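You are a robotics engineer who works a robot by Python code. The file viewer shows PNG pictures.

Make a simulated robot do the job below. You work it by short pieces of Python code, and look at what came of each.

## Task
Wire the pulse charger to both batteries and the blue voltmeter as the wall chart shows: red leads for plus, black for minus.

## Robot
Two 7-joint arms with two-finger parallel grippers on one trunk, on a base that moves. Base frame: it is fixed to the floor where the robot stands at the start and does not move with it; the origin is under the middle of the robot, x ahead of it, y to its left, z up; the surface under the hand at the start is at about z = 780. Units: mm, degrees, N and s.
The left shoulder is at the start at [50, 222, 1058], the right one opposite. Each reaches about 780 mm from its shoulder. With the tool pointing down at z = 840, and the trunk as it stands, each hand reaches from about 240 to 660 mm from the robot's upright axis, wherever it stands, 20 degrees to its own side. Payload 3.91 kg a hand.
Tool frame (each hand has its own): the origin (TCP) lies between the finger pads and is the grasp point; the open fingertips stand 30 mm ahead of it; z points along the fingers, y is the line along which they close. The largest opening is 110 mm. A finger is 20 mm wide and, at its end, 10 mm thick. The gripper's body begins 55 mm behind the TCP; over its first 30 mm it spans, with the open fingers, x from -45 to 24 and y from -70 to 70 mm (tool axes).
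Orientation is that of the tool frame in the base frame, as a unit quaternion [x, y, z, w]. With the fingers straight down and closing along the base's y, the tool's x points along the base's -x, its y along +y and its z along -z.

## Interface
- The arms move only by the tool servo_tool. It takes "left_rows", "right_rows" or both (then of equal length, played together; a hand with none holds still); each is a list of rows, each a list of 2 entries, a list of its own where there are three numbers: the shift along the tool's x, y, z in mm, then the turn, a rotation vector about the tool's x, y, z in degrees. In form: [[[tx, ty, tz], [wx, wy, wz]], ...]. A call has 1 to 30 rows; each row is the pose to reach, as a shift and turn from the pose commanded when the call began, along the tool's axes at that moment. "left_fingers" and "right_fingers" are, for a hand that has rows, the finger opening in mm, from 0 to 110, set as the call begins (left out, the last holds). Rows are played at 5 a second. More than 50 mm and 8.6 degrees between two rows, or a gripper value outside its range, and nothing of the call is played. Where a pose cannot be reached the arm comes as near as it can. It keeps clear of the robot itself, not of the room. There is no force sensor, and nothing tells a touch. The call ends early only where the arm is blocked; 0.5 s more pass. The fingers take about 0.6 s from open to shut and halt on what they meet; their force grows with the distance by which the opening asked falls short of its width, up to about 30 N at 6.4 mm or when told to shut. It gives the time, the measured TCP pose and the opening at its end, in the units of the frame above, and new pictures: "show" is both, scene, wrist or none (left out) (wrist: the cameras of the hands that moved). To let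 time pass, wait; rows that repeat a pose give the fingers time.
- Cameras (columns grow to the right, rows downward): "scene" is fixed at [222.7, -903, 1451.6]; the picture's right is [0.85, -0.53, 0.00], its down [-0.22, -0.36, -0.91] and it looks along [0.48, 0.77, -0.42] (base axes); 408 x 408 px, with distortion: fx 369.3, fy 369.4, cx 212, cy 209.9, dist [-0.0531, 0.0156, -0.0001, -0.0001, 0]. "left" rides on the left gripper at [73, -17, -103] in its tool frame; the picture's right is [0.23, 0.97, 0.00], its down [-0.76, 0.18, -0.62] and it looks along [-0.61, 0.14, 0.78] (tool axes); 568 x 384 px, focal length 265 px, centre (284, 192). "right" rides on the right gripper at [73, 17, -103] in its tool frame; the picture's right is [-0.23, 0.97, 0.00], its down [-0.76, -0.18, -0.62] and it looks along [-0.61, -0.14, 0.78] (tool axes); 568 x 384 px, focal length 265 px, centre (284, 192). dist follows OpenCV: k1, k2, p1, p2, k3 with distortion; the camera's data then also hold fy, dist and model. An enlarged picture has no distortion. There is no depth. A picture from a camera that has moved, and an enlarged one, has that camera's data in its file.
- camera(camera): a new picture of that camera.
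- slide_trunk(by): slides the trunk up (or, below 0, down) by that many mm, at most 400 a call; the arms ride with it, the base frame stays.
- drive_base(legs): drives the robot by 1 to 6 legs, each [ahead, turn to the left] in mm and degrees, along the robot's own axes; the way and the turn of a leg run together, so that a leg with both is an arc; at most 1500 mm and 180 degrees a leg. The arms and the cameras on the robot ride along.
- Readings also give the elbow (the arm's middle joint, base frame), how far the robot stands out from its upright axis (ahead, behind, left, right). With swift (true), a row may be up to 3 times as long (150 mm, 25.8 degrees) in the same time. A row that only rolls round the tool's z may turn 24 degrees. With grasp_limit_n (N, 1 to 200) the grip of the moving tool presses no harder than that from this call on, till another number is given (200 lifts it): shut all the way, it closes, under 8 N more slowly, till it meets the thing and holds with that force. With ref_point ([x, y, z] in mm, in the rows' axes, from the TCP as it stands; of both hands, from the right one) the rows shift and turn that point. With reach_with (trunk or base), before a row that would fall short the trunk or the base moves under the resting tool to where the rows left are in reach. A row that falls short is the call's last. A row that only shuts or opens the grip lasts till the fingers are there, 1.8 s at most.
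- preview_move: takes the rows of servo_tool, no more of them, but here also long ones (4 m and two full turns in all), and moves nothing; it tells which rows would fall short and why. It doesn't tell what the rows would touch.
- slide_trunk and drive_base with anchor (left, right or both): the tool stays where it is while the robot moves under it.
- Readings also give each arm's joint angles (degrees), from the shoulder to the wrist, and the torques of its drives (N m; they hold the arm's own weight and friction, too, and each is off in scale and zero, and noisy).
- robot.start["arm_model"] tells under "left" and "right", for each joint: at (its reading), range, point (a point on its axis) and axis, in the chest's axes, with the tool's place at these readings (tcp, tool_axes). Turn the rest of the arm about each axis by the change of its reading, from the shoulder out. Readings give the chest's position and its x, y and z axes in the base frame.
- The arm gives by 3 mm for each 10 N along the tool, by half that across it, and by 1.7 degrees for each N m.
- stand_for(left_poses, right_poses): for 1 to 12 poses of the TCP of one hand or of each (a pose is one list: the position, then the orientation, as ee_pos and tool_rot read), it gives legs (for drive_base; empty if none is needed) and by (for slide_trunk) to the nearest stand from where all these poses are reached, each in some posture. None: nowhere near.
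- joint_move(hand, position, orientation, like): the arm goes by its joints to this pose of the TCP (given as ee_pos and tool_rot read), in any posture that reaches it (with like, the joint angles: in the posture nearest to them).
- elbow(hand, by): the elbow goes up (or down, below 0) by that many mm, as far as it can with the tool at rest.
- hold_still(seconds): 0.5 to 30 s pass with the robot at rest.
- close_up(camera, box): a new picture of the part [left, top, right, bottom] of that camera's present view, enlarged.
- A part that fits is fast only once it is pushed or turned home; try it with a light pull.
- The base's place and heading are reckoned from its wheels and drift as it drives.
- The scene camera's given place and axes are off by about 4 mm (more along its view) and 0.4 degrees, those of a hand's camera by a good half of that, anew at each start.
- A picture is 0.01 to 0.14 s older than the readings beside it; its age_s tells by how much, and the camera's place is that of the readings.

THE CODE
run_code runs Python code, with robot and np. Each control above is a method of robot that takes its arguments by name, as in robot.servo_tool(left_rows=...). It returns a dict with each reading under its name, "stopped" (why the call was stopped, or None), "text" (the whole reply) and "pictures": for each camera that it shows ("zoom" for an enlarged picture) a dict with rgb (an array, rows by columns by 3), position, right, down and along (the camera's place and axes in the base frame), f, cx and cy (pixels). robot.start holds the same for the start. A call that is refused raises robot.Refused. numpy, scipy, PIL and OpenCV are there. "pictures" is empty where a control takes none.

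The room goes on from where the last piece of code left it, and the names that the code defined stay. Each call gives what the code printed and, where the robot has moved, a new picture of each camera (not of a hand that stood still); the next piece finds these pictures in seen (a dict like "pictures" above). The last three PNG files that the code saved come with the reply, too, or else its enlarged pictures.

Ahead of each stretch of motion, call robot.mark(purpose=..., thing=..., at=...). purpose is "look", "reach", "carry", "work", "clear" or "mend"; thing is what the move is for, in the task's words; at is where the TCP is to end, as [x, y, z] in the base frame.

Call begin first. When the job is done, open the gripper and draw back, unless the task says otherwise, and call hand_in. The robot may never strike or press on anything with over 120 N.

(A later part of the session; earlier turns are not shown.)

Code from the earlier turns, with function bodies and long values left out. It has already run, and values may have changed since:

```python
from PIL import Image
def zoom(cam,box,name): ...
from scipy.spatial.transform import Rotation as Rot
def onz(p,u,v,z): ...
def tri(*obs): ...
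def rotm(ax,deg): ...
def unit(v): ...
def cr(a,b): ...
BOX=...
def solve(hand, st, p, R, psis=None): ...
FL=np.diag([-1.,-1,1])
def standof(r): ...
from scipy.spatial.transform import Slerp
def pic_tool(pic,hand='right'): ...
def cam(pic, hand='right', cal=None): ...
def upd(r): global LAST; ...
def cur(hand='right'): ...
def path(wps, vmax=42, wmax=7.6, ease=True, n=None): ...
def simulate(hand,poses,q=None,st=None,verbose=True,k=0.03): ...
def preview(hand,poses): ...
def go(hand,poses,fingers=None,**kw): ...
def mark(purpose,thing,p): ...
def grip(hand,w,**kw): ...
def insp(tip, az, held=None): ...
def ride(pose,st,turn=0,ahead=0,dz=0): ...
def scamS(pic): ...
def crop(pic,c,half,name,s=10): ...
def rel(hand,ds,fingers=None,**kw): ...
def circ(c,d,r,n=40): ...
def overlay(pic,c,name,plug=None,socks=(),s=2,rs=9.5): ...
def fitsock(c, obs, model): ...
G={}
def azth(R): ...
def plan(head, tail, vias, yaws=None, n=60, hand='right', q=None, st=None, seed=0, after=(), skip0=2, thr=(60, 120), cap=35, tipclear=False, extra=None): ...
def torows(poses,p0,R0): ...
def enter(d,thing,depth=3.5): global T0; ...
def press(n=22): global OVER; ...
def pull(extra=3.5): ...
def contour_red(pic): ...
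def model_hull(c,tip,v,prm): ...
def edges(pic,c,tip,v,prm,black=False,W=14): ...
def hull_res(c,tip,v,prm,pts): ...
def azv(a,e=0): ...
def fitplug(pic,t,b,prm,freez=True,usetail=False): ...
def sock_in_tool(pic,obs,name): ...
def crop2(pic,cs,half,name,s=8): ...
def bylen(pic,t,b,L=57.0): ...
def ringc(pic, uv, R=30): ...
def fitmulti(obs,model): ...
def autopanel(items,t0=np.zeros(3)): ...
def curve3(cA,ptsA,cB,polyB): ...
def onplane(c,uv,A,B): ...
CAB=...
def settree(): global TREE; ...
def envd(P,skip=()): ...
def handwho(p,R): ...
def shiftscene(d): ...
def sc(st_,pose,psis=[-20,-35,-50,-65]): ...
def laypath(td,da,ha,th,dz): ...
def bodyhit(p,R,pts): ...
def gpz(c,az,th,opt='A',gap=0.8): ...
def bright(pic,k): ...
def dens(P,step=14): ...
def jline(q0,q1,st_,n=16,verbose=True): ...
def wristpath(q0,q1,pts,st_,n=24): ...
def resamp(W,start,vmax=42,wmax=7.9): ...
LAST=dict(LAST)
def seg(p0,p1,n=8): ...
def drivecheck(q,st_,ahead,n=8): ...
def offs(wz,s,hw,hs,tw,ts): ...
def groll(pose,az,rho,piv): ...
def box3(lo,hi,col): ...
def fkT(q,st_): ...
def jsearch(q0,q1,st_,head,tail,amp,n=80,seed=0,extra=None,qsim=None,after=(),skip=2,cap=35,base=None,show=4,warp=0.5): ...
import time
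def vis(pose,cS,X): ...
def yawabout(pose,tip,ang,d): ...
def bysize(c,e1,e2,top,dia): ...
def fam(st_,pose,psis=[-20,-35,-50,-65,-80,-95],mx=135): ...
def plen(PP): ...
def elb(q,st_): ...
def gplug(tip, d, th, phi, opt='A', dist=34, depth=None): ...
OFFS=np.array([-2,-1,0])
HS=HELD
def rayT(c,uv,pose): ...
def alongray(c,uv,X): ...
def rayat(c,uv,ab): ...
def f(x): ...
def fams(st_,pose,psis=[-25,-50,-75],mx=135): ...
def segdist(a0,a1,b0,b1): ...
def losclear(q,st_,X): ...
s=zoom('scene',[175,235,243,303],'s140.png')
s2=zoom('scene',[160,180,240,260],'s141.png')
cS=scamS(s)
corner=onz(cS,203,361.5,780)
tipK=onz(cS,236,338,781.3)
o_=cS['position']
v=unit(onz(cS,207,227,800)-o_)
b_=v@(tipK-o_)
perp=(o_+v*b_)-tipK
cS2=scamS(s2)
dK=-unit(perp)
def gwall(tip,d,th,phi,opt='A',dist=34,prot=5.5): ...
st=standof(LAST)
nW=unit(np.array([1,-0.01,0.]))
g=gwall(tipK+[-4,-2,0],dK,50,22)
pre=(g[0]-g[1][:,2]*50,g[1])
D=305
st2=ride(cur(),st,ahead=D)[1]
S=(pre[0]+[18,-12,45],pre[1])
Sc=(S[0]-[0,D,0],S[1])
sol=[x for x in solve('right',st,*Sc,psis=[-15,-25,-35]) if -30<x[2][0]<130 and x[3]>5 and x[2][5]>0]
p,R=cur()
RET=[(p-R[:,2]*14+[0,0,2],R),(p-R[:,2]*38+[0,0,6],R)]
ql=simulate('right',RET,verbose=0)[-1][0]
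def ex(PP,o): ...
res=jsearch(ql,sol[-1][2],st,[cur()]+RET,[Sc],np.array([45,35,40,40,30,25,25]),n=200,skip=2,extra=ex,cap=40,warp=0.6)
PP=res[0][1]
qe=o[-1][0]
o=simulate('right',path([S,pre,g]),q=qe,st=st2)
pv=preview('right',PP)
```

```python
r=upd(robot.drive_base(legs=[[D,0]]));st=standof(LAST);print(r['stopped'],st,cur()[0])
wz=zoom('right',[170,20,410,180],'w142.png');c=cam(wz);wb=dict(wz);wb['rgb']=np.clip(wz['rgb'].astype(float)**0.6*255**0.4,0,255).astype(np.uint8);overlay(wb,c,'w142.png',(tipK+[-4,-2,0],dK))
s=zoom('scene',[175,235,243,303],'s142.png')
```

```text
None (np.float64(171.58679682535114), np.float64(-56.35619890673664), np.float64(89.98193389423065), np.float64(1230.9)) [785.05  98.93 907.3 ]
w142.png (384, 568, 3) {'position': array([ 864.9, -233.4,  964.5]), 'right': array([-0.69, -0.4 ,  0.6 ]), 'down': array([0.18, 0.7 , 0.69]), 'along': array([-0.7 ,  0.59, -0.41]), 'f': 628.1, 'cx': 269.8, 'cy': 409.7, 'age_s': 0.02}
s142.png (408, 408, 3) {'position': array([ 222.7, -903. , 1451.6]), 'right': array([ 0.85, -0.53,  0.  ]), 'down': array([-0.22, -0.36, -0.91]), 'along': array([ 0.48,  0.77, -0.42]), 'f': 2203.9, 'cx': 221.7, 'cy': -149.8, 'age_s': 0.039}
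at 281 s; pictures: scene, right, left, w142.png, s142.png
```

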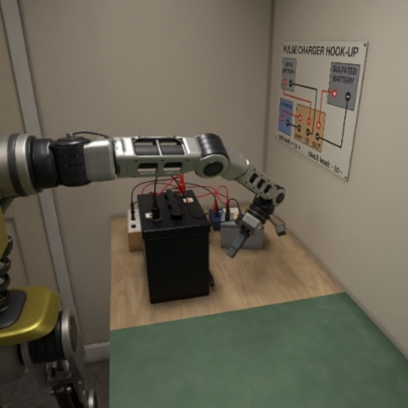

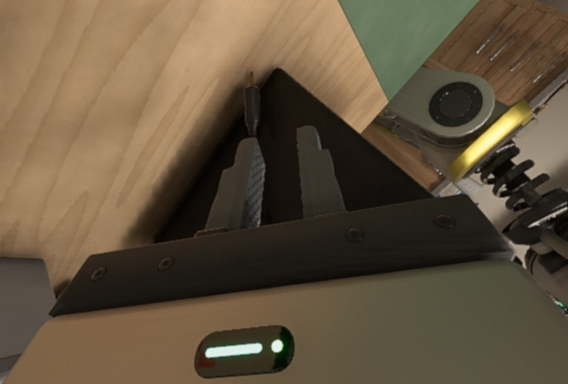

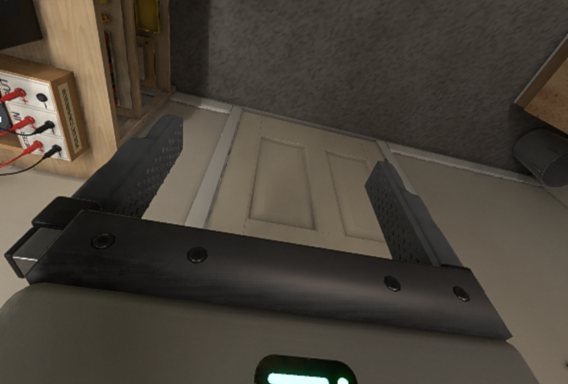

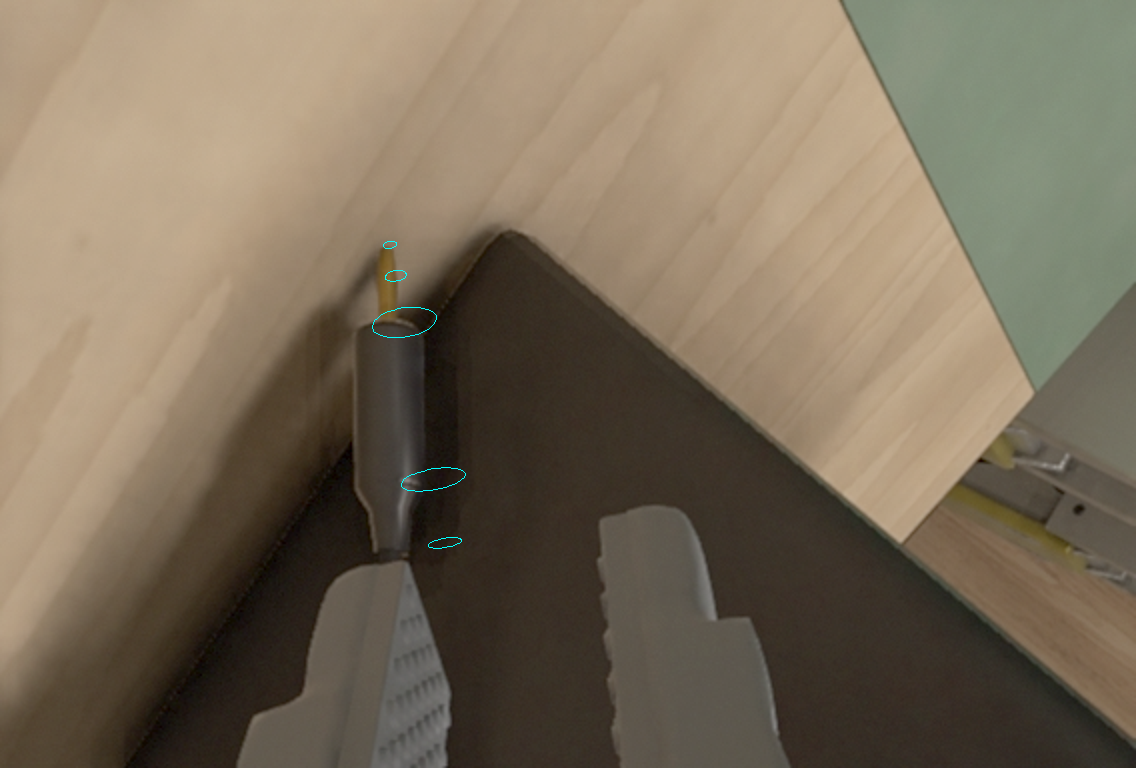

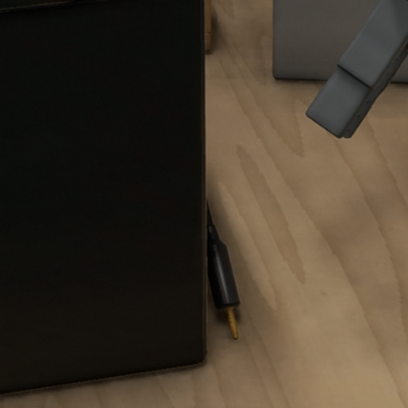

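```python
cS=scamS(s)
A_=tri((c,193,124),(cS,236,338));B_=tri((c,195,277),(cS,207.5,227));K_=tri((c,255,115),(cS,203,361.5));print(A_,B_,K_,np.linalg.norm(A_[0]-B_[0]),unit(A_[0]-B_[0]))
print(onz(c,193,124,781.3),onz(c,255,115,780),onz(c,65,381,780),onz(c,170,230,780))
dK=unit(A_[0]-B_[0]);tK=alongray(c,(193,124),A_[0])
for th,phi in ((50,22),(50,30),(56,30),(46,26)):
    g=gwall(tK,dK,th,phi);pre=(g[0]-g[1][:,2]*40,g[1]);p_,R_=g
    F=np.array([p_+R_@np.array([x,y,z]) for x in (-10,10) for y in (-21,21) for z in (30,)]+[p_+R_@np.array([x,y,10]) for x in (-11,11) for y in (-28,28)])
    o=simulate('right',path([cur(),pre,g]),verbose=0)
    print(th,phi,g[0].round(),g[1][:,2].round(2),'finger min a',F[:,0].min().round(1),'min z',F[:,2].min().round(1),handwho(*g),[round(y[3]) for y in o],o[-1][0].round(),max(y[1] for y in o).round(1))
```

```text
(array([719.45,  77.28, 783.47]), array([0.77, 0.77])) (array([715.38, 117.85, 822.48]), array([0.42, 0.42])) (array([698.43,  60.79, 785.84]), array([1.15, 1.15])) 56.429859070888845 [ 0.07 -0.72 -0.69]
[716.52  77.97 781.3 ] [690.7   61.48 780.  ] [694.92 206.11 780.  ] [693.78 118.94 780.  ]
50 22 [738. 105. 823.] [-0.66 -0.3  -0.69] finger min a 703.8 min z 785.9 [(28, 'big', 47), (29, 'cab', 0)] [27, -10, -10, -1] [  51.   70. -130.   35.  -17.   90.   65.] 0.0
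50 30 [737. 103. 825.] [-0.61 -0.23 -0.76] finger min a 701.5 min z 787.6 [(23, 'big', 47), (24, 'cab', 0)] [43, 33, 29, 31] [  59.   78. -131.   49.  -23.   80.   74.] 0.0
56 30 [738. 101. 824.] [-0.67 -0.15 -0.72] finger min a 701.5 min z 786.0 [(26, 'big', 47), (33, 'table', 49)] [38, 22, 20, 24] [  52.   76. -130.   43.  -12.   83.   68.] 0.0
46 26 [736. 106. 826.] [-0.59 -0.31 -0.74] finger min a 702.6 min z 787.7 [(19, 'cab', 0), (24, 'big', 47)] [39, 20, 17, 20] [  60.   76. -131.   47.  -27.   82.   73.] 0.0
at 281 s; pictures: none, as the robot has not moved
```

```python
g=gwall(tK,dK,50,30);pre=(g[0]-g[1][:,2]*32,g[1]);PP=path([cur(),(pre[0]-g[1][:,2]*25,Slerp([0,1],Rot.from_matrix([cur()[1],g[1]]))(0.75).as_matrix()),pre],vmax=24,wmax=5)
o=simulate('right',PP+[g]);print(preview('right',PP));c0=c
r=go('right',PP+[PP[-1]])
wz=zoom('right',[200,60,380,180],'w143.png');c=cam(wz);wb=dict(wz);wb['rgb']=np.clip(wz['rgb'].astype(float)**0.6*255**0.4,0,255).astype(np.uint8);overlay(wb,c,'w143.png',(tK,dK))
s=zoom('scene',[185,235,253,303],'s143.png')
```

```text
0 [783. 108. 895.] [  74.   81. -140.   40.  -25.   93.   63.] err 0 0 arm 42 hand 67 lim 7 [ 686.   44. 1201.]
1 [775. 116. 875.] [  67.   78. -136.   39.  -23.   91.   67.] err 0 0 arm 31 hand 57 lim 11 [ 683.   56. 1189.]
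2 [763. 114. 857.] [  64.   78. -133.   41.  -23.   87.   71.] err 0 0 arm 29 hand 45 lim 14 [ 682.   55. 1185.]
3 [756. 110. 850.] [  62.   79. -130.   44.  -25.   85.   74.] err 0 0 arm 32 hand 39 lim 17 [ 683.   51. 1185.]
4 [737. 103. 825.] [  57.   79. -128.   49.  -23.   80.   74.] err 0 0 arm 32 hand 23 lim 19 [ 683.   49. 1181.]
every row is in reach
t 282.9 stop None at [755.9 110.2 851.2] err [-0.3 -0.3  1.5] 0.1 open 22.2 q [61.1, 79.3, -129.2, 44.5, -25.2, 85.1, 73.7] elb [ 686.   50. 1188.] chest z 1231.9
w143.png (384, 568, 3) {'position': array([ 829.7, -215. ,  919.8]), 'right': array([-0.74, -0.21,  0.64]), 'down': array([0.28, 0.77, 0.57]), 'along': array([-0.62,  0.6 , -0.51]), 'f': 837.5, 'cx': 265.1, 'cy': 419.2, 'age_s': 0.02}
s143.png (408, 408, 3) {'position': array([ 222.7, -903. , 1451.6]), 'right': array([ 0.85, -0.53,  0.  ]), 'down': array([-0.22, -0.36, -0.91]), 'along': array([ 0.48,  0.77, -0.42]), 'f': 2203.9, 'cx': 162.1, 'cy': -149.8, 'age_s': 0.038}
at 283 s; pictures: scene, right, w143.png, s143.png
```

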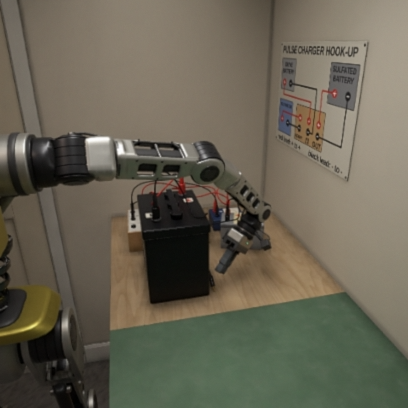

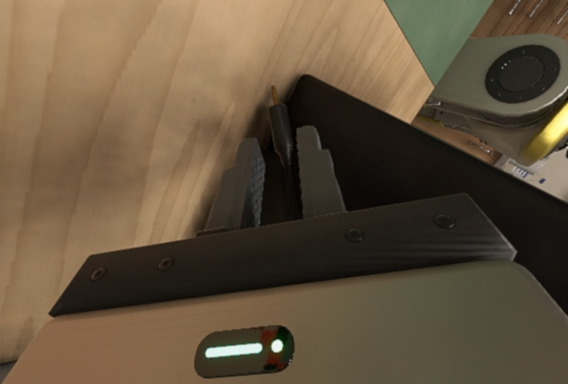

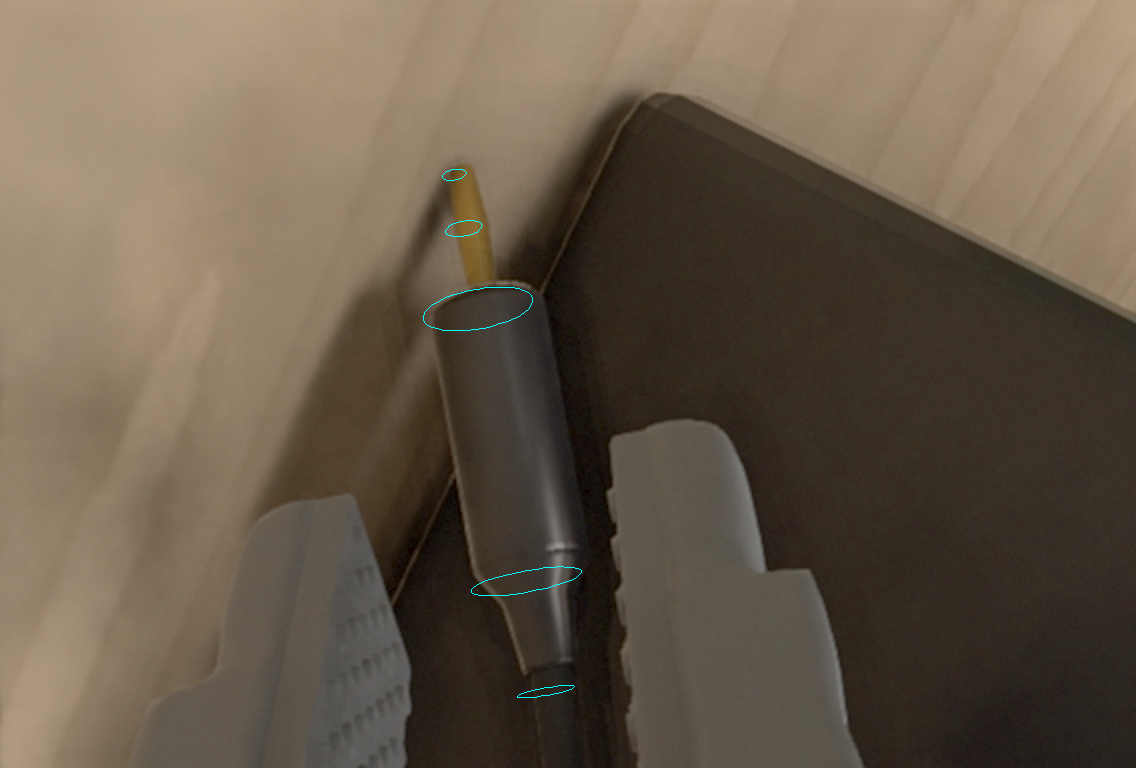

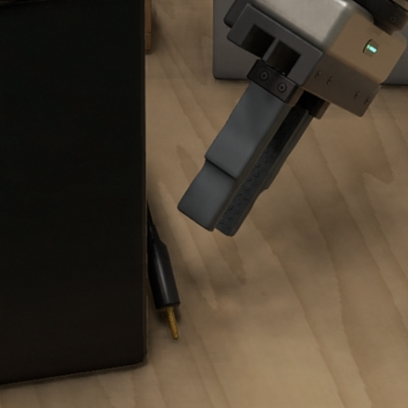

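```python
cS=scamS(s)
A_=tri((c,230,84),(cS,176,338));B_=tri((c,273.5,333),(cS,147.7,227));print(A_,B_,np.linalg.norm(A_[0]-B_[0]),unit(A_[0]-B_[0]))
A2=tri((c,230,84),(c0,193,124));B2=tri((c,273.5,333),(c0,195,277));print(A2,B2,np.linalg.norm(A2[0]-B2[0]),unit(A2[0]-B2[0]))
print(bylen(wz,(230,84),(273.5,333)) if False else '',onz(c,330,46,782),onz(c,197,300,782))
p,R=pic_tool(wz)
for e1,e2 in (((215,156),(271.5,147)),((236,283.5),(292,274))):
    m=(np.array(e1)+e2)/2;X=bysize(c,e1,e2,m,12.33);print(X,R.T@(X-p))
print(R.T@(A_[0]-p),R.T@(B_[0]-p))
```

```text
(array([719.16,  76.52, 783.94]), array([0.61, 0.61])) (array([715.29, 116.47, 822.68]), array([0.27, 0.27])) 55.78927291987726 [ 0.07 -0.72 -0.69]
(array([749.05,  74.9 , 815.15]), array([0.11, 0.11])) (array([700.31, 122.17, 811.21]), array([0.64, 0.64])) 68.01451811743156 [ 0.72 -0.7   0.06]
 [691.86  59.99 782.  ] [696.27 128.96 782.  ]
[717.63  87.55 794.9 ] [ 8.79 -0.44 70.9 ]
[713.99 108.43 812.58] [-13.75  -1.14  54.98]
[20.9  -0.84 80.78] [-21.66  -0.81  44.7 ]
at 283 s; pictures: none, as the robot has not moved
```

```python
tK=alongray(c,(230,84),A_[0]);dK=unit(tK-alongray(c,(273.5,333),B_[0]));dlt=cur()[0]-p;print(tK,dK,dlt)
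g=gwall(tK,dK,50,30,dist=33.5,prot=6.0);p_,R_=g
F=np.array([p_+R_@np.array([x,y,30]) for x in (-10,10) for y in (-21,21)]);print(g[0],F.min(0),np.degrees(Rot.from_matrix(g[1]@cur()[1].T).magnitude()),R_.T@(tK-p_))
r=go('right',path([cur(),(g[0]+dlt*0.6,g[1])],vmax=14))
wz=zoom('right',[200,90,380,210],'w144.png');Image.fromarray(np.clip(wz['rgb'].astype(float)**0.6*255**0.4,0,255).astype(np.uint8)).resize((1136,768),Image.BICUBIC).save('w144.png')
s=zoom('scene',[185,235,253,303],'s144.png')
```

```text
[718.99  76.87 784.45] [ 0.07 -0.72 -0.69] [ 0.42  0.21 -0.02]
[736.15 102.03 825.15] [701.01  74.73 787.25] 0.36827831457446897 [19.52  0.   46.94]
t 284.2 stop None at [736.9 100.1 824.4] err [ 0.5 -2.  -0.7] 0.3 open 22.2 q [53.7, 79.1, -123.4, 48.6, -24.9, 79.8, 74.2] elb [ 683.   47. 1183.] chest z 1231.6
w144.png (384, 568, 3) {'position': array([ 810.1, -216.1,  893.7]), 'right': array([-0.74, -0.21,  0.64]), 'down': array([0.28, 0.77, 0.57]), 'along': array([-0.62,  0.6 , -0.51]), 'f': 837.5, 'cx': 265.1, 'cy': 324.5, 'age_s': 0.039}
s144.png (408, 408, 3) {'position': array([ 222.7, -903. , 1451.6]), 'right': array([ 0.85, -0.53,  0.  ]), 'down': array([-0.22, -0.36, -0.91]), 'along': array([ 0.48,  0.77, -0.42]), 'f': 2203.9, 'cx': 162.1, 'cy': -149.8, 'age_s': 0.024}
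at 284 s; pictures: scene, right, w144.png, s144.png
```

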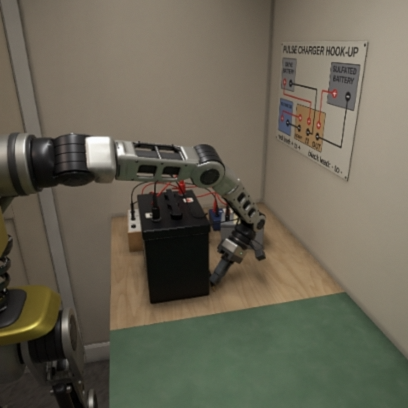

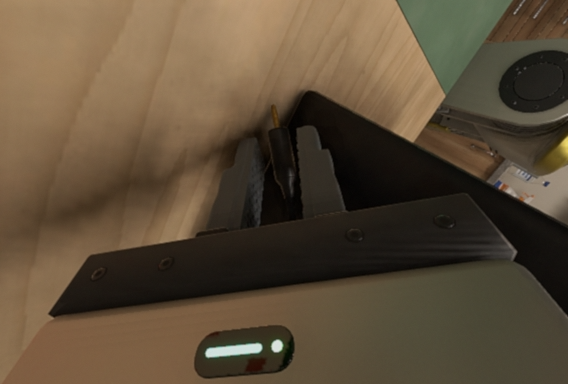

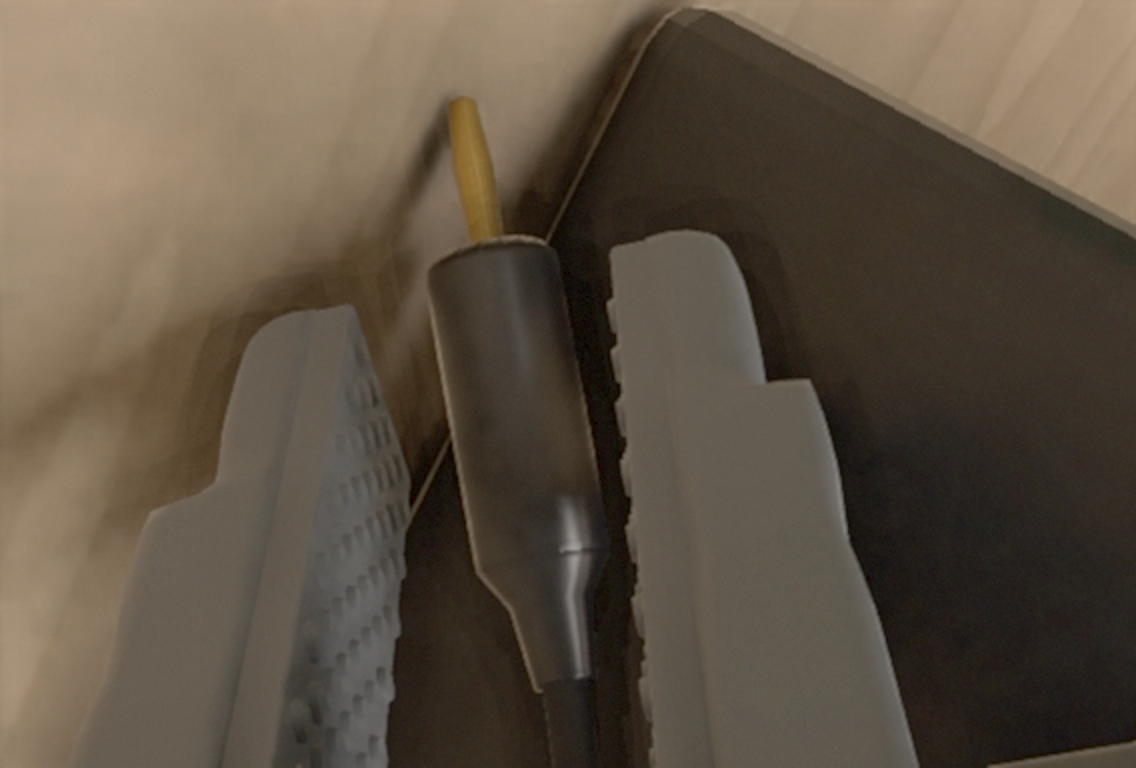

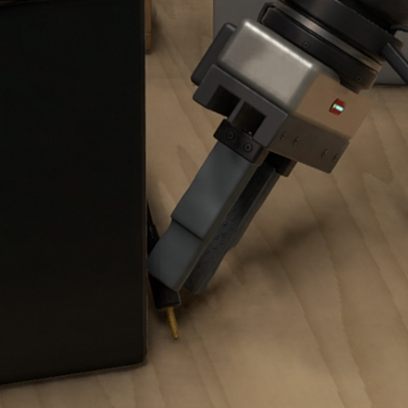

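```python
c1_=cam(wz);p,R=pic_tool(wz);Z=[]
for e1,e2 in (((214.5,136),(278.5,126)),((239,286),(304.5,275))):
    m=(np.array(e1)+e2)/2;X=bysize(c1_,e1,e2,m,12.33);print(X,R.T@(X-p));Z.append(R.T@(X-p))
for e1,e2 in (((215,152),(281,142)),((238,303),(306,294))):
    m=(np.array(e1)+e2)/2;X=bysize(c1_,e1,e2,m,12.33);print('earlier pick',R.T@(X-p))
print(R.T@(tK-p),R.T@(tK-dK*16-p),R.T@(tK-dK*44-p))
A3=tri((c1_,231,50),(c,230,84));B3=tri((c1_,283,342),(c,273.5,333));print(A3,B3,R.T@(A3[0]-p),R.T@(B3[0]-p))
print(onz(c1_,346,4,782),onz(c1_,206,258,782),p+R@np.array([-10,21,30]),p+R@np.array([-10,-21,30]),p+R@np.array([10,-21,30]))
```

```text
[715.16  89.26 792.43] [ 5.42 -0.11 41.41]
[715.5  109.31 813.81] [-15.11  -0.04  20.48]
earlier pick [ 5.11  0.2  35.2 ]
earlier pick [-14.79   0.03  14.44]
[19.14  0.94 47.91] [ 6.93  0.91 37.57] [-14.43   0.84  19.47]
(array([722.93,  76.78, 788.01]), array([0.36, 0.36])) (array([719.59, 115.07, 825.2 ]), array([0.3, 0.3])) [20.65  1.13 42.82] [-19.99   1.09   8.05]
[691.85  61.15 782.  ] [696.79 122.98 782.  ] [702.15  90.19 817.79] [723.33 116.42 792.73] [735.49 101.47 787.36]
at 284 s; pictures: none, as the robot has not moved
```

```python
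p,R=cur();r=rel('right',[R@np.array([-1.4,0.6,1.9])]);r=grip('right',0)
wz=zoom('right',[228,70,324,134],'w145.png');s=zoom('scene',[185,235,253,303],'s145.png')
```

```text
t 284.7 stop None moved [-3.1  2.2 -2.5] at [733.8 102.3 821.9] open 22.2 tq [2.56, 13.31, 1.87, -2.01, 0.02, 0.62, 0.09]
open 11.6 [733.81 102.35 822.1 ] None
w145.png (384, 568, 3) {'position': array([ 807.9, -217. ,  893. ]), 'right': array([-0.74, -0.2 ,  0.64]), 'down': array([0.28, 0.77, 0.57]), 'along': array([-0.61,  0.6 , -0.51]), 'f': 1570.2, 'cx': 331.3, 'cy': 724.5, 'age_s': 0.024}
s145.png (408, 408, 3) {'position': array([ 222.7, -903. , 1451.6]), 'right': array([ 0.85, -0.53,  0.  ]), 'down': array([-0.22, -0.36, -0.91]), 'along': array([ 0.48,  0.77, -0.42]), 'f': 2203.9, 'cx': 162.1, 'cy': -149.8, 'age_s': 0.042}
at 285 s; pictures: scene, right, w145.png, s145.png
```

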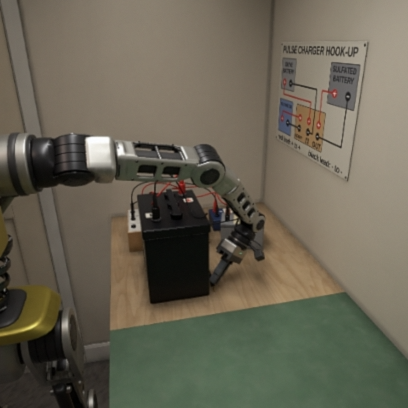

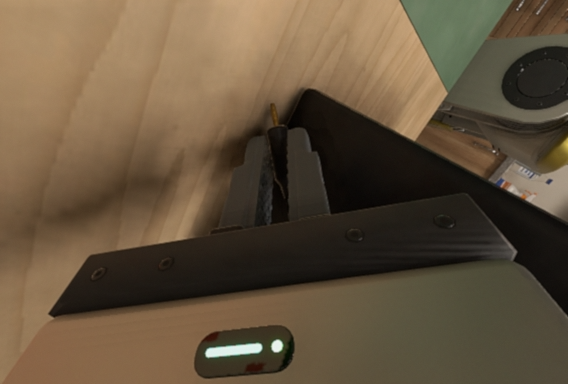

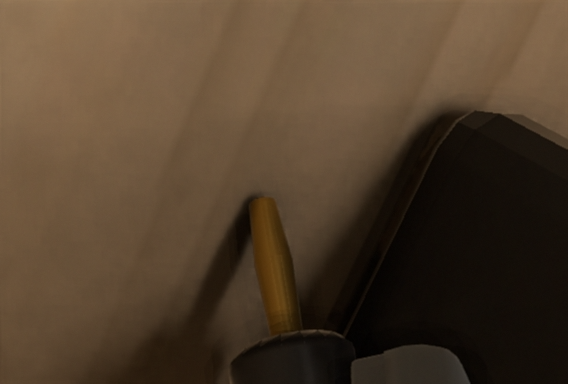

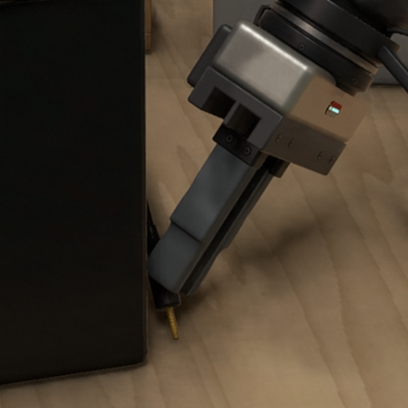

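```python
c=cam(wz);o_,v=rayT(c,(262,198),pic_tool(wz));HELD=dict(tip=o_+v*161,dir=unit(np.array([np.sin(np.radians(50)),0,np.cos(np.radians(50))])));print(HELD)
CAB['6']=dens([[567,108,1058],[567,108,1130]]);settree()
st=standof(LAST);OM=G['OUTm']+[-1,0,0];az=14
H=insp(OM+[0,0,8],az);P3=insp(OM+[-14,-2,32],az);P2=insp(OM+[-50,-6,150],az-6)
for nm,ps in (('P2',P2),('H',H)): print(nm,handwho(*ps),[x for x in fams(st,ps,psis=[-55,-70,-85]) if x[1][5]>0])
p,R=cur();LP=[(p+[14,2,14],R),(p+[34,6,48],R)];o=simulate('right',LP);ql=o[-1][0]
q1=[x for x in solve('right',st,*P2,psis=[-60]) if x[2][0]>0 and x[2][5]>0][0][2];print(q1.round())
BT=np.array([567,108,1100.])
def ex(PP,o):
    T=np.array([p+R@(HELD['tip']-57*HELD['dir']) for p,R in PP]);ch=np.linalg.norm(T-BT,axis=1);m=(T[:,0]<710)&(T[:,0]>540)
    if not m.any(): return -500
    return -0.03*plen(PP)-0.5*max(0,1260-T[m,2].min())-1.0*max(0,ch[4:].max()-440)-0.2*max(0,T[m,1].max()-300)
TAIL=[P2,insp(OM+[-32,-4,85],az-3),P3]
t0=time.time();res=jsearch(ql,q1,st,[cur()]+LP,TAIL,np.array([70,55,50,45,35,30,25]),n=300,skip=2,extra=ex,cap=35,warp=0.7,after=[H,(H[0]-[0,0,24],H[1])]);print(time.time()-t0)
PP=res[0][1];o=simulate('right',PP+[H,(H[0]-[0,0,24],H[1])],verbose=2)
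for p_,R_ in PP[::2]: T=p_+R_@(HELD['tip']-57*HELD['dir']);print(T.round(),round(np.linalg.norm(T-BT)),(-R_@HELD['dir']).round(2),R_[:,2].round(2))
```

```text
{'tip': array([21.23,  0.31, 44.93]), 'dir': array([0.77, 0.  , 0.64])}
P2 [(114, 'lid', 45), (129, 'cab', 0)] [(-55, [114, 26, -130, 103, -98, 102, -28], 131)]
H [(43, 'lid', 0), (48, 'cab', 0)] [(-70, [84, 37, -119, 98, -130, 100, -33], 53), (-55, [95, 30, -135, 98, -119, 90, -27], 89), (-85, [71, 41, -101, 98, -141, 108, -41], 13)]
0 [748. 104. 836.] [  53.   80. -121.   46.  -26.   83.   74.] err 0 0 arm 49 hand 34 lim 26 [ 685.   44. 1181.]
1 [768. 108. 870.] [  57.   82. -119.   44.  -31.   89.   76.] err 0 0 arm 57 hand 53 lim 26 [ 687.   38. 1192.]
[ 110.   28. -125.  103. -101.  106.  -29.]
18 {'N': 48, 'arm': 65, 'hand': 42, 'tip': 40, 'lim': 4, 'err': np.float64(0.0), 'psi': -61, 'q': [87.0, 32.0, -129.0, 94.0, -125.0, 92.0, -28.0]}
17 {'N': 48, 'arm': 71, 'hand': 33, 'tip': 41, 'lim': 7, 'err': np.float64(0.0), 'psi': -59, 'q': [88.0, 31.0, -131.0, 94.0, -124.0, 91.0, -27.0]}
12 {'N': 49, 'arm': 72, 'hand': 44, 'tip': 68, 'lim': 5, 'err': np.float64(0.0), 'psi': -60, 'q': [88.0, 31.0, -130.0, 94.0, -124.0, 92.0, -28.0]}
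11 {'N': 51, 'arm': 67, 'hand': 51, 'tip': 51, 'lim': 5, 'err': np.float64(0.0), 'psi': -60, 'q': [88.0, 31.0, -130.0, 94.0, -124.0, 92.0, -28.0]}
74.42428731918335
0 [751. 105. 840.] [  54.   80. -121.   46.  -26.   83.   74.] err 0 0 arm 49 hand 37 lim 26 [ 685.   44. 1182.]
2 [768. 121. 896.] [  62.   89. -114.   51.  -35.   88.   73.] err 0 0 arm 78 hand 49 lim 27 [ 692.   13. 1212.]
4 [767. 161. 929.] [  66.   92. -108.   54.  -35.   88.   66.] err 0 0 arm 89 hand 49 lim 27 [ 693.   -1. 1222.]
6 [765. 209. 957.] [  68.   91. -104.   52.  -31.   88.   57.] err 0 0 arm 86 hand 47 lim 27 [ 693.    6. 1222.]
8 [763. 249. 991.] [  70.   90. -100.   50.  -26.   89.   47.] err 0 0 arm 82 hand 48 lim 26 [ 692.   12. 1221.]
10 [ 760.  274. 1042.] [ 74.  92. -95.  52. -23.  89.  40.] err 0 0 arm 91 hand 61 lim 26 [ 693.    1. 1228.]
12 [ 755.  292. 1105.] [ 79.  95. -90.  55. -20.  90.  35.] err 0 0 arm 98 hand 84 lim 25 [ 693.  -11. 1233.]
14 [ 748.  294. 1167.] [ 83.  98. -85.  59. -18.  91.  29.] err 0 0 arm 105 hand 81 lim 24 [ 692.  -27. 1236.]
16 [ 737.  288. 1231.] [ 88. 100. -80.  63. -16.  91.  24.] err 0 0 arm 110 hand 88 lim 24 [ 691.  -40. 1236.]
18 [ 720.  275. 1289.] [ 92. 102. -74.  66. -15.  92.  19.] err 0 0 arm 113 hand 116 lim 23 [ 690.  -48. 1235.]
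20 [ 696.  255. 1336.] [ 97. 103. -69.  71. -15.  93.  13.] err 0 0 arm 115 hand 142 lim 22 [ 689.  -55. 1233.]
22 [ 664.  240. 1368.] [100. 103. -65.  77. -16.  93.   7.] err 0 0 arm 114 hand 161 lim 22 [ 689.  -54. 1232.]
24 [ 622.  243. 1376.] [102.  99. -61.  82. -21.  95.   1.] err 0 0 arm 109 hand 169 lim 20 [ 691.  -38. 1235.]
26 [ 578.  268. 1358.] [102.  93. -59.  87. -30.  96.  -4.] err 0 0 arm 99 hand 166 lim 19 [ 693.   -6. 1242.]
28 [ 538.  300. 1323.] [101.  85. -60.  90. -40.  98.  -7.] err 0 0 arm 85 hand 164 lim 17 [ 690.   37. 1250.]
30 [ 504.  327. 1279.] [100.  76. -64.  93. -50. 101. -10.] err 0 0 arm 73 hand 166 lim 14 [ 680.   78. 1256.]
32 [ 480.  347. 1234.] [100.  69. -69.  95. -60. 104. -13.] err 0 0 arm 66 hand 178 lim 11 [ 666.  116. 1260.]
34 [ 461.  360. 1190.] [100.  62. -76.  97. -70. 107. -16.] err 0 0 arm 65 hand 197 lim 8 [ 648.  149. 1264.]
36 [ 452.  369. 1151.] [101.  55. -84.  99. -78. 109. -19.] err 0 0 arm 68 hand 175 lim 6 [ 629.  176. 1269.]
38 [ 446.  375. 1117.] [102.  49. -93. 100. -86. 110. -23.] err 0 0 arm 76 hand 149 lim 5 [ 607.  200. 1274.]
40 [ 442.  382. 1094.] [ 104.   42. -103.  101.  -94.  111.  -26.] err 0 0 arm 90 hand 133 lim 4 [ 582.  221. 1283.]
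42 [ 440.  390. 1080.] [ 106.   36. -112.  102. -100.  111.  -29.] err 0 0 arm 103 hand 125 lim 4 [ 554.  239. 1293.]
44 [ 442.  394. 1046.] [ 105.   31. -121.  103. -107.  108.  -30.] err 0 0 arm 108 hand 102 lim 7 [ 532.  252. 1289.]
46 [469. 395. 962.] [  96.   32. -128.  101. -118.   99.  -29.] err 0 0 arm 90 hand 60 lim 16 [ 539.  255. 1248.]
48 [489. 397. 921.] [  91.   33. -129.   98. -123.   94.  -29.] err 0 0 arm 75 hand 43 lim 18 [ 544.  252. 1224.]
49 [489. 397. 897.] [  87.   32. -129.   94. -125.   92.  -28.] err 0 0 arm 70 hand 37 lim 18 [ 539.  254. 1207.]
[732. 120. 840.] 308 [-0.06  0.72  0.69] [-0.62 -0.22 -0.76]
[748. 134. 898.] 273 [-0.09  0.6   0.79] [-0.62 -0.13 -0.78]
[746. 172. 935.] 252 [-0.11  0.37  0.92] [-0.63  0.02 -0.78]
[744. 217. 966.] 247 [-0.11  0.12  0.99] [-0.65  0.17 -0.74]
[ 742.  252. 1002.] 247 [-0.08 -0.15  0.99] [-0.68  0.3  -0.67]
[ 739.  273. 1053.] 243 [-0.07 -0.4   0.91] [-0.7   0.42 -0.58]
[ 734.  288. 1115.] 246 [-0.05 -0.63  0.77] [-0.72  0.52 -0.46]
[ 727.  285. 1175.] 250 [-0.03 -0.81  0.58] [-0.74  0.58 -0.34]
[ 716.  277. 1235.] 263 [ 0.   -0.93  0.36] [-0.77  0.6  -0.22]
[ 700.  262. 1288.] 277 [ 0.05 -0.99  0.12] [-0.8   0.59 -0.13]
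[ 678.  241. 1330.] 288 [ 0.13 -0.99 -0.1 ] [-0.83  0.55 -0.08]
[ 648.  226. 1357.] 294 [ 0.25 -0.93 -0.28] [-0.86  0.49 -0.1 ]
[ 610.  229. 1360.] 290 [ 0.41 -0.85 -0.34] [-0.88  0.42 -0.21]
[ 572.  254. 1339.] 280 [ 0.58 -0.77 -0.26] [-0.86  0.33 -0.4 ]
[ 538.  285. 1303.] 271 [ 0.71 -0.7  -0.1 ] [-0.77  0.23 -0.6 ]
[ 511.  313. 1261.] 266 [ 0.79 -0.61  0.1 ] [-0.63  0.12 -0.77]
[ 492.  333. 1219.] 265 [ 0.81 -0.5   0.31] [-0.43  0.02 -0.9 ]
[ 478.  348. 1178.] 268 [ 0.77 -0.38  0.51] [-0.21 -0.06 -0.98]
[ 472.  359. 1144.] 272 [ 0.68 -0.26  0.69] [ 0.03 -0.1  -0.99]
[ 469.  369. 1115.] 279 [ 0.53 -0.15  0.83] [ 0.26 -0.1  -0.96]
[ 466.  379. 1098.] 289 [ 0.35 -0.07  0.93] [ 0.48 -0.06 -0.88]
[ 462.  391. 1088.] 302 [ 0.15 -0.02  0.99] [ 0.66  0.03 -0.75]
[ 463.  397. 1058.] 310 [0. 0. 1.] [ 0.76  0.12 -0.64]
[489. 400. 974.] 327 [0. 0. 1.] [ 0.75  0.17 -0.64]
at 285 s; pictures: none, as the robot has not moved
```

```python
P2=insp(OM+[-44,-8,120],az-2);Q=rotm(P2[1][:,1],14);Rn=Q@P2[1] if (Q@P2[1])[2,2]<P2[1][2,2] else Q.T@P2[1];P2=(P2[0],Rn)
q1=[x for x in solve('right',st,*P2,psis=[-62]) if x[2][0]>0 and x[2][5]>0][0][2];print(q1.round())
def ex(PP,o):
    T=np.array([p+R@(HELD['tip']-57*HELD['dir']) for p,R in PP]);ch=np.linalg.norm(T-BT,axis=1);m=(T[:,0]<710)&(T[:,0]>580)
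    if not m.any(): return -500
    return -0.04*plen(PP)-0.5*max(0,1230-T[m,2].min())-1.0*max(0,ch[4:].max()-440)-0.3*max(0,T[T[:,0]>640,1].max()-250)
t0=time.time();res5=jsearch(ql,q1,st,[cur()]+LP,[P2,P3],np.array([70,55,50,45,35,30,25]),n=450,skip=2,extra=ex,cap=35,warp=0.7,after=[H,(H[0]-[0,0,24],H[1])],base=res[0][2],seed=11);print(time.time()-t0)
PP=res5[0][1];o=simulate('right',PP+[H,(H[0]-[0,0,24],H[1])],verbose=2)
for p_,R_ in PP[::2]: T=p_+R_@(HELD['tip']-57*HELD['dir']);print(T.round(),round(np.linalg.norm(T-BT)),(-R_@HELD['dir']).round(2),R_[:,2].round(2))
```

```text
[ 112.   36. -126.  107. -101.   92.  -34.]
17 {'N': 45, 'arm': 45, 'hand': 46, 'tip': 47, 'lim': 11, 'err': np.float64(0.0), 'psi': -66, 'q': [84.0, 34.0, -124.0, 94.0, -128.0, 95.0, -30.0]}
14 {'N': 46, 'arm': 40, 'hand': 53, 'tip': 66, 'lim': 9, 'err': np.float64(0.0), 'psi': -68, 'q': [83.0, 35.0, -122.0, 94.0, -130.0, 96.0, -31.0]}
14 {'N': 45, 'arm': 33, 'hand': 50, 'tip': 46, 'lim': 9, 'err': np.float64(0.0), 'psi': -67, 'q': [83.0, 35.0, -122.0, 94.0, -130.0, 96.0, -31.0]}
14 {'N': 46, 'arm': 52, 'hand': 44, 'tip': 43, 'lim': 9, 'err': np.float64(0.0), 'psi': -64, 'q': [85.0, 33.0, -126.0, 94.0, -127.0, 94.0, -29.0]}
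109.45783734321594
0 [751. 105. 840.] [  54.   80. -121.   46.  -26.   83.   74.] err 0 0 arm 49 hand 37 lim 26 [ 685.   44. 1182.]
2 [768. 117. 897.] [  62.   90. -114.   52.  -34.   87.   73.] err 0 0 arm 82 hand 49 lim 28 [ 692.    8. 1215.]
4 [767. 138. 930.] [  65.   96. -109.   58.  -32.   85.   64.] err 0 0 arm 101 hand 49 lim 30 [ 693.  -22. 1232.]
6 [766. 160. 961.] [  67.  100. -107.   60.  -26.   85.   54.] err 0 0 arm 111 hand 46 lim 30 [ 691.  -40. 1239.]
8 [ 763.  175. 1006.] [  71.  106. -103.   65.  -23.   85.   46.] err 0 0 arm 124 hand 47 lim 30 [ 687.  -66. 1247.]
10 [ 757.  188. 1074.] [ 75. 113. -94.  73. -23.  84.  42.] err 0 0 arm 140 hand 78 lim 31 [ 676. -103. 1256.]
12 [ 746.  194. 1149.] [ 79. 119. -86.  79. -21.  84.  39.] err 0 0 arm 147 hand 89 lim 28 [ 664. -132. 1257.]
14 [ 719.  191. 1225.] [ 83. 124. -75.  87. -21.  84.  37.] err 0 0 arm 151 hand 98 lim 23 [ 653. -154. 1256.]
16 [ 675.  184. 1292.] [ 87. 127. -66.  96. -21.  82.  36.] err 0 0 arm 153 hand 130 lim 20 [ 643. -170. 1249.]
18 [ 615.  172. 1344.] [ 90. 127. -55. 105. -21.  81.  36.] err 0 0 arm 153 hand 178 lim 20 [ 642. -173. 1244.]
20 [ 549.  159. 1357.] [ 94. 126. -48. 115. -21.  79.  33.] err 0 0 arm 152 hand 189 lim 21 [ 644. -170. 1234.]
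22 [ 495.  146. 1348.] [ 97. 123. -45. 123. -22.  80.  29.] err 0 0 arm 149 hand 184 lim 21 [ 651. -158. 1226.]
24 [ 474.  141. 1308.] [102. 123. -53. 129. -23.  82.  15.] err 0 0 arm 147 hand 153 lim 15 [ 654. -152. 1212.]
26 [ 475.  155. 1254.] [104. 121. -67. 130. -27.  84.  -5.] err 0 0 arm 143 hand 115 lim 14 [ 660. -140. 1206.]
28 [ 471.  191. 1192.] [100. 111. -79. 128. -36.  84. -22.] err 0 0 arm 118 hand 91 lim 16 [ 680.  -93. 1220.]
30 [ 456.  227. 1137.] [ 95.  97. -84. 125. -48.  83. -29.] err 0 0 arm 91 hand 92 lim 19 [ 693.  -24. 1232.]
32 [ 443.  258. 1092.] [ 92.  84. -86. 121. -60.  85. -31.] err 0 0 arm 72 hand 99 lim 23 [ 689.   46. 1234.]
34 [ 434.  284. 1054.] [ 90.  72. -90. 118. -72.  88. -31.] err 0 0 arm 51 hand 83 lim 26 [ 672.  104. 1232.]
36 [ 432.  312. 1039.] [ 92.  62. -93. 114. -83.  94. -32.] err 0 0 arm 45 hand 86 lim 21 [ 647.  153. 1235.]
38 [ 435.  348. 1037.] [ 95.  52. -98. 110. -93. 100. -34.] err 0 0 arm 50 hand 92 lim 15 [ 619.  191. 1244.]
40 [ 440.  380. 1035.] [  97.   45. -104.  107. -103.  103.  -37.] err 0 0 arm 64 hand 89 lim 12 [ 591.  218. 1255.]
42 [ 452.  392. 1016.] [  97.   39. -113.  106. -114.  104.  -36.] err 0 0 arm 75 hand 76 lim 11 [ 570.  234. 1254.]
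44 [475. 395. 945.] [  90.   35. -122.  100. -125.  101.  -31.] err 0 0 arm 69 hand 55 lim 14 [ 552.  247. 1220.]
46 [489. 397. 897.] [  84.   34. -124.   94. -128.   95.  -30.] err 0 0 arm 59 hand 37 lim 20 [ 547.  248. 1194.]
[732. 120. 840.] 308 [-0.06  0.72  0.69] [-0.62 -0.22 -0.76]
[749. 131. 899.] 272 [-0.08  0.6   0.8 ] [-0.62 -0.12 -0.78]
[747. 150. 937.] 247 [-0.08  0.36  0.93] [-0.63  0.06 -0.77]
[745. 169. 971.] 229 [-0.08  0.09  0.99] [-0.65  0.23 -0.72]
[ 743.  180. 1017.] 207 [-0.09 -0.17  0.98] [-0.66  0.38 -0.64]
[ 736.  189. 1085.] 188 [-0.14 -0.43  0.89] [-0.64  0.52 -0.57]
[ 724.  192. 1158.] 187 [-0.17 -0.65  0.74] [-0.63  0.63 -0.46]
[ 696.  185. 1230.] 199 [-0.2  -0.81  0.55] [-0.62  0.67 -0.4 ]
[ 653.  175. 1292.] 221 [-0.18 -0.93  0.33] [-0.63  0.7  -0.34]
[ 594.  161. 1338.] 246 [-0.11 -0.98  0.15] [-0.66  0.67 -0.34]
[ 531.  147. 1346.] 252 [ 0.03 -1.    0.  ] [-0.69  0.62 -0.37]
[ 482.  132. 1334.] 250 [ 0.21 -0.97 -0.08] [-0.72  0.54 -0.44]
[ 466.  127. 1291.] 217 [ 0.42 -0.9  -0.12] [-0.75  0.43 -0.51]
[ 473.  140. 1235.] 167 [ 0.64 -0.76 -0.12] [-0.78  0.28 -0.56]
[ 474.  177. 1173.] 137 [ 0.81 -0.58 -0.05] [-0.75  0.1  -0.65]
[ 466.  214. 1119.] 148 [ 0.92 -0.39  0.1 ] [-0.64 -0.05 -0.77]
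[ 458.  248. 1077.] 179 [ 0.94 -0.21  0.28] [-0.46 -0.15 -0.87]
[ 454.  277. 1042.] 212 [ 0.88 -0.07  0.47] [-0.24 -0.19 -0.95]
[ 454.  309. 1031.] 240 [0.76 0.04 0.65] [ 0.01 -0.17 -0.99]
[ 458.  348. 1035.] 272 [0.58 0.07 0.81] [ 0.25 -0.08 -0.97]
[ 464.  383. 1038.] 300 [0.37 0.07 0.92] [ 0.46  0.04 -0.89]
[ 474.  398. 1024.] 314 [0.15 0.03 0.99] [ 0.64  0.14 -0.76]
[495. 400. 957.] 333 [ 0. -0.  1.] [ 0.74  0.19 -0.64]
at 285 s; pictures: none, as the robot has not moved
```

```python
PP=res[0][1];pv=preview('right',PP[:24]);print(pv,preview('right',PP))
if 'every row' in pv:
    mark('carry','black lead to charger OUT minus',H[0]);r=go('right',PP[:24])
    s=zoom('scene',[100,60,300,260],'s146.png')
    o=simulate('right',PP[24:]+[H,(H[0]-[0,0,24],H[1])],verbose=3)
```

```text
every row is in reach every row is in reach
t 290.5 stop None at [ 645.3  241.3 1375.1] err [1.4 0.7 1.4] 0.7 open 11.5 q [105.8, 99.2, -64.9, 77.2, -20.4, 96.1, 5.6] elb [ 691.  -36. 1226.] chest z 1228.5
s146.png (408, 408, 3) {'position': array([ 222.7, -903. , 1451.6]), 'right': array([ 0.85, -0.53,  0.  ]), 'down': array([-0.22, -0.36, -0.91]), 'along': array([ 0.48,  0.77, -0.42]), 'f': 744.3, 'cx': 228.5, 'cy': 306.1, 'age_s': 0.031}
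0 [ 622.  243. 1376.] [106.  98. -64.  81. -23.  95.   2.] err 0 0 arm 104 hand 169 lim 20 [ 691.  -33. 1229.]
3 [ 557.  283. 1342.] [106.  88. -63.  88. -35.  98.  -5.] err 0 0 arm 90 hand 166 lim 17 [ 691.   17. 1244.]
6 [ 504.  327. 1279.] [104.  77. -68.  93. -50. 101. -10.] err 0 0 arm 73 hand 166 lim 14 [ 679.   77. 1257.]
9 [ 469.  354. 1211.] [103.  66. -76.  96. -64. 105. -15.] err 0 0 arm 66 hand 187 lim 10 [ 657.  131. 1265.]
12 [ 452.  369. 1151.] [103.  56. -87.  98. -77. 108. -20.] err 0 0 arm 70 hand 175 lim 7 [ 628.  174. 1272.]
15 [ 444.  379. 1104.] [ 105.   46. -100.  101.  -89.  110.  -24.] err 0 0 arm 84 hand 140 lim 5 [ 593.  210. 1281.]
18 [ 440.  390. 1080.] [ 107.   36. -113.  102.  -99.  110.  -29.] err 0 0 arm 104 hand 125 lim 5 [ 552.  238. 1296.]
21 [ 456.  394. 1001.] [ 102.   31. -126.  103. -112.  103.  -29.] err 0 0 arm 99 hand 72 lim 12 [ 535.  254. 1270.]
24 [489. 397. 921.] [  92.   33. -130.   98. -123.   94.  -29.] err 0 0 arm 75 hand 43 lim 17 [ 544.  252. 1225.]
25 [489. 397. 897.] [  88.   32. -130.   95. -125.   92.  -28.] err 0 0 arm 70 hand 37 lim 17 [ 538.  254. 1208.]
at 291 s; pictures: scene, right, s146.png
```

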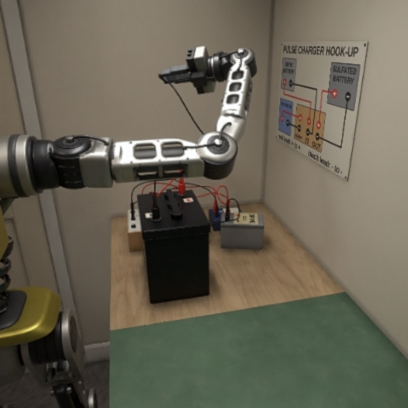

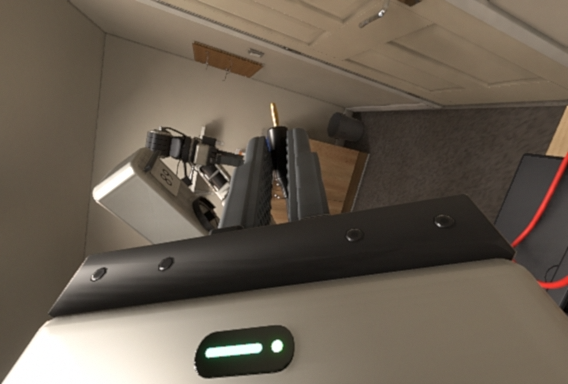

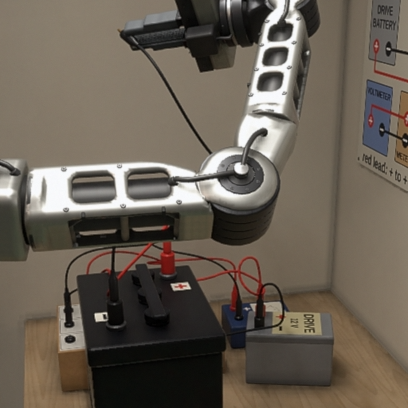

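```python
r=go('right',PP[24:]+[PP[-1]])
wz=zoom('right',[208,20,348,140],'w147.png');s=zoom('scene',[100,176,168,244],'s147.png');s2=zoom('scene',[90,120,230,260],'s148.png')
```

```text
t 297.3 stop None at [474.9 396.6 945.6] err [-0.4  1.5  0.9] 0.3 open 11.5 q [94.9, 32.1, -129.2, 100.2, -119.7, 96.1, -28.5] elb [ 541.  254. 1240.] chest z 1231.8
w147.png (384, 568, 3) {'position': array([455.3, 247.8, 956.8]), 'right': array([0.23, 0.96, 0.18]), 'down': array([-0.  , -0.18,  0.98]), 'along': array([ 0.97, -0.23, -0.04]), 'f': 849.3, 'cx': 303.2, 'cy': 550.4, 'age_s': 0.028}
s147.png (408, 408, 3) {'position': array([ 222.7, -903. , 1451.6]), 'right': array([ 0.85, -0.53,  0.  ]), 'down': array([-0.22, -0.36, -0.91]), 'along': array([ 0.48,  0.77, -0.42]), 'f': 2198.4, 'cx': 670.2, 'cy': 203.1, 'age_s': 0.046}
s148.png (408, 408, 3) {'position': array([ 222.7, -903. , 1451.6]), 'right': array([ 0.85, -0.53,  0.  ]), 'down': array([-0.22, -0.36, -0.91]), 'along': array([ 0.48,  0.77, -0.42]), 'f': 1067.9, 'cx': 355.7, 'cy': 262.1, 'age_s': 0.046}
at 297 s; pictures: scene, right, w147.png, s147.png, s148.png
```

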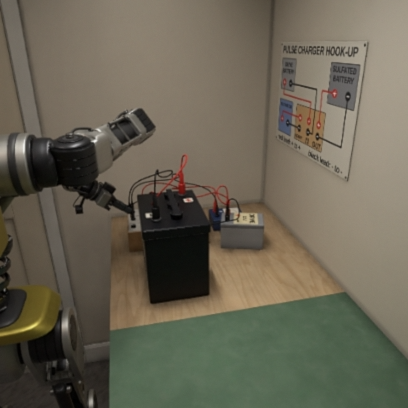

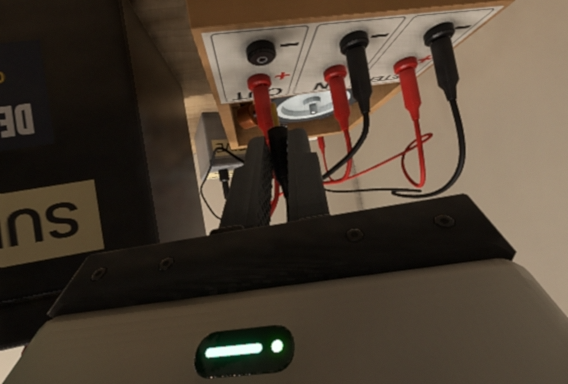

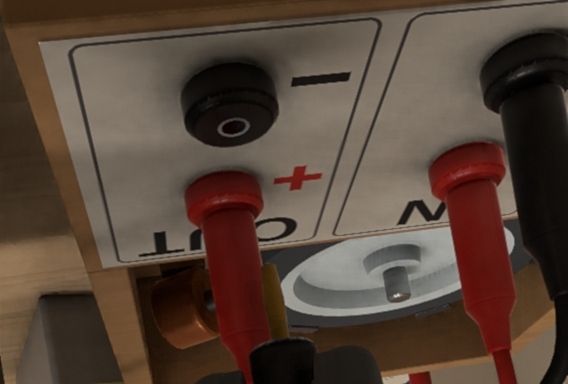

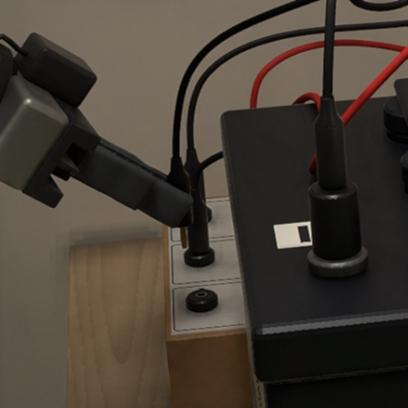

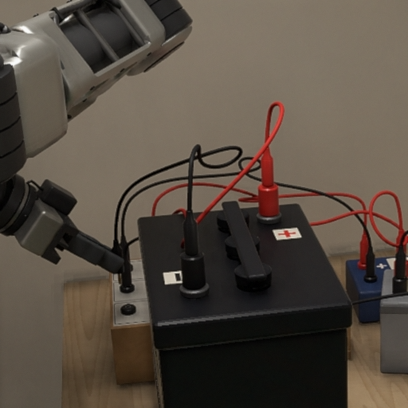

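```python
d=offs(wz,s,(233,127),(200.8,294),(268,266),(184.5,248))
r=rel('right',[d*[0.35,0.35,0.2],d*[0.8,0.8,0.5],d+[0,0,7],d+[0,0,7]])
wz=zoom('right',[228,70,324,134],'w149.png');s=zoom('scene',[100,176,168,244],'s149.png');crop(s,(200,285),30,'c149.png',12)
```

```text
(array([509.51, 402.8 , 867.59]), array([0.84, 0.84])) (array([503.12, 403.76, 898.32]), array([0.46, 0.46]))
d [  6.39  -0.96 -30.73]
t 298.3 stop None moved [  6.6   0.5 -23.1] at [481.5 397.1 922.5] open 11.5 tq [9.04, -0.5, 5.1, -0.71, -0.25, 0.64, 0.03]
w149.png (384, 568, 3) {'position': array([461.4, 245.2, 933.6]), 'right': array([0.23, 0.96, 0.18]), 'down': array([-0.  , -0.18,  0.98]), 'along': array([ 0.97, -0.23, -0.04]), 'f': 1570.2, 'cx': 331.3, 'cy': 724.5, 'age_s': 0.029}
s149.png (408, 408, 3) {'position': array([ 222.7, -903. , 1451.6]), 'right': array([ 0.85, -0.53,  0.  ]), 'down': array([-0.22, -0.36, -0.91]), 'along': array([ 0.48,  0.77, -0.42]), 'f': 2198.4, 'cx': 670.2, 'cy': 203.1, 'age_s': 0.048}
at 298 s; pictures: scene, right, w149.png, s149.png, c149.png
```

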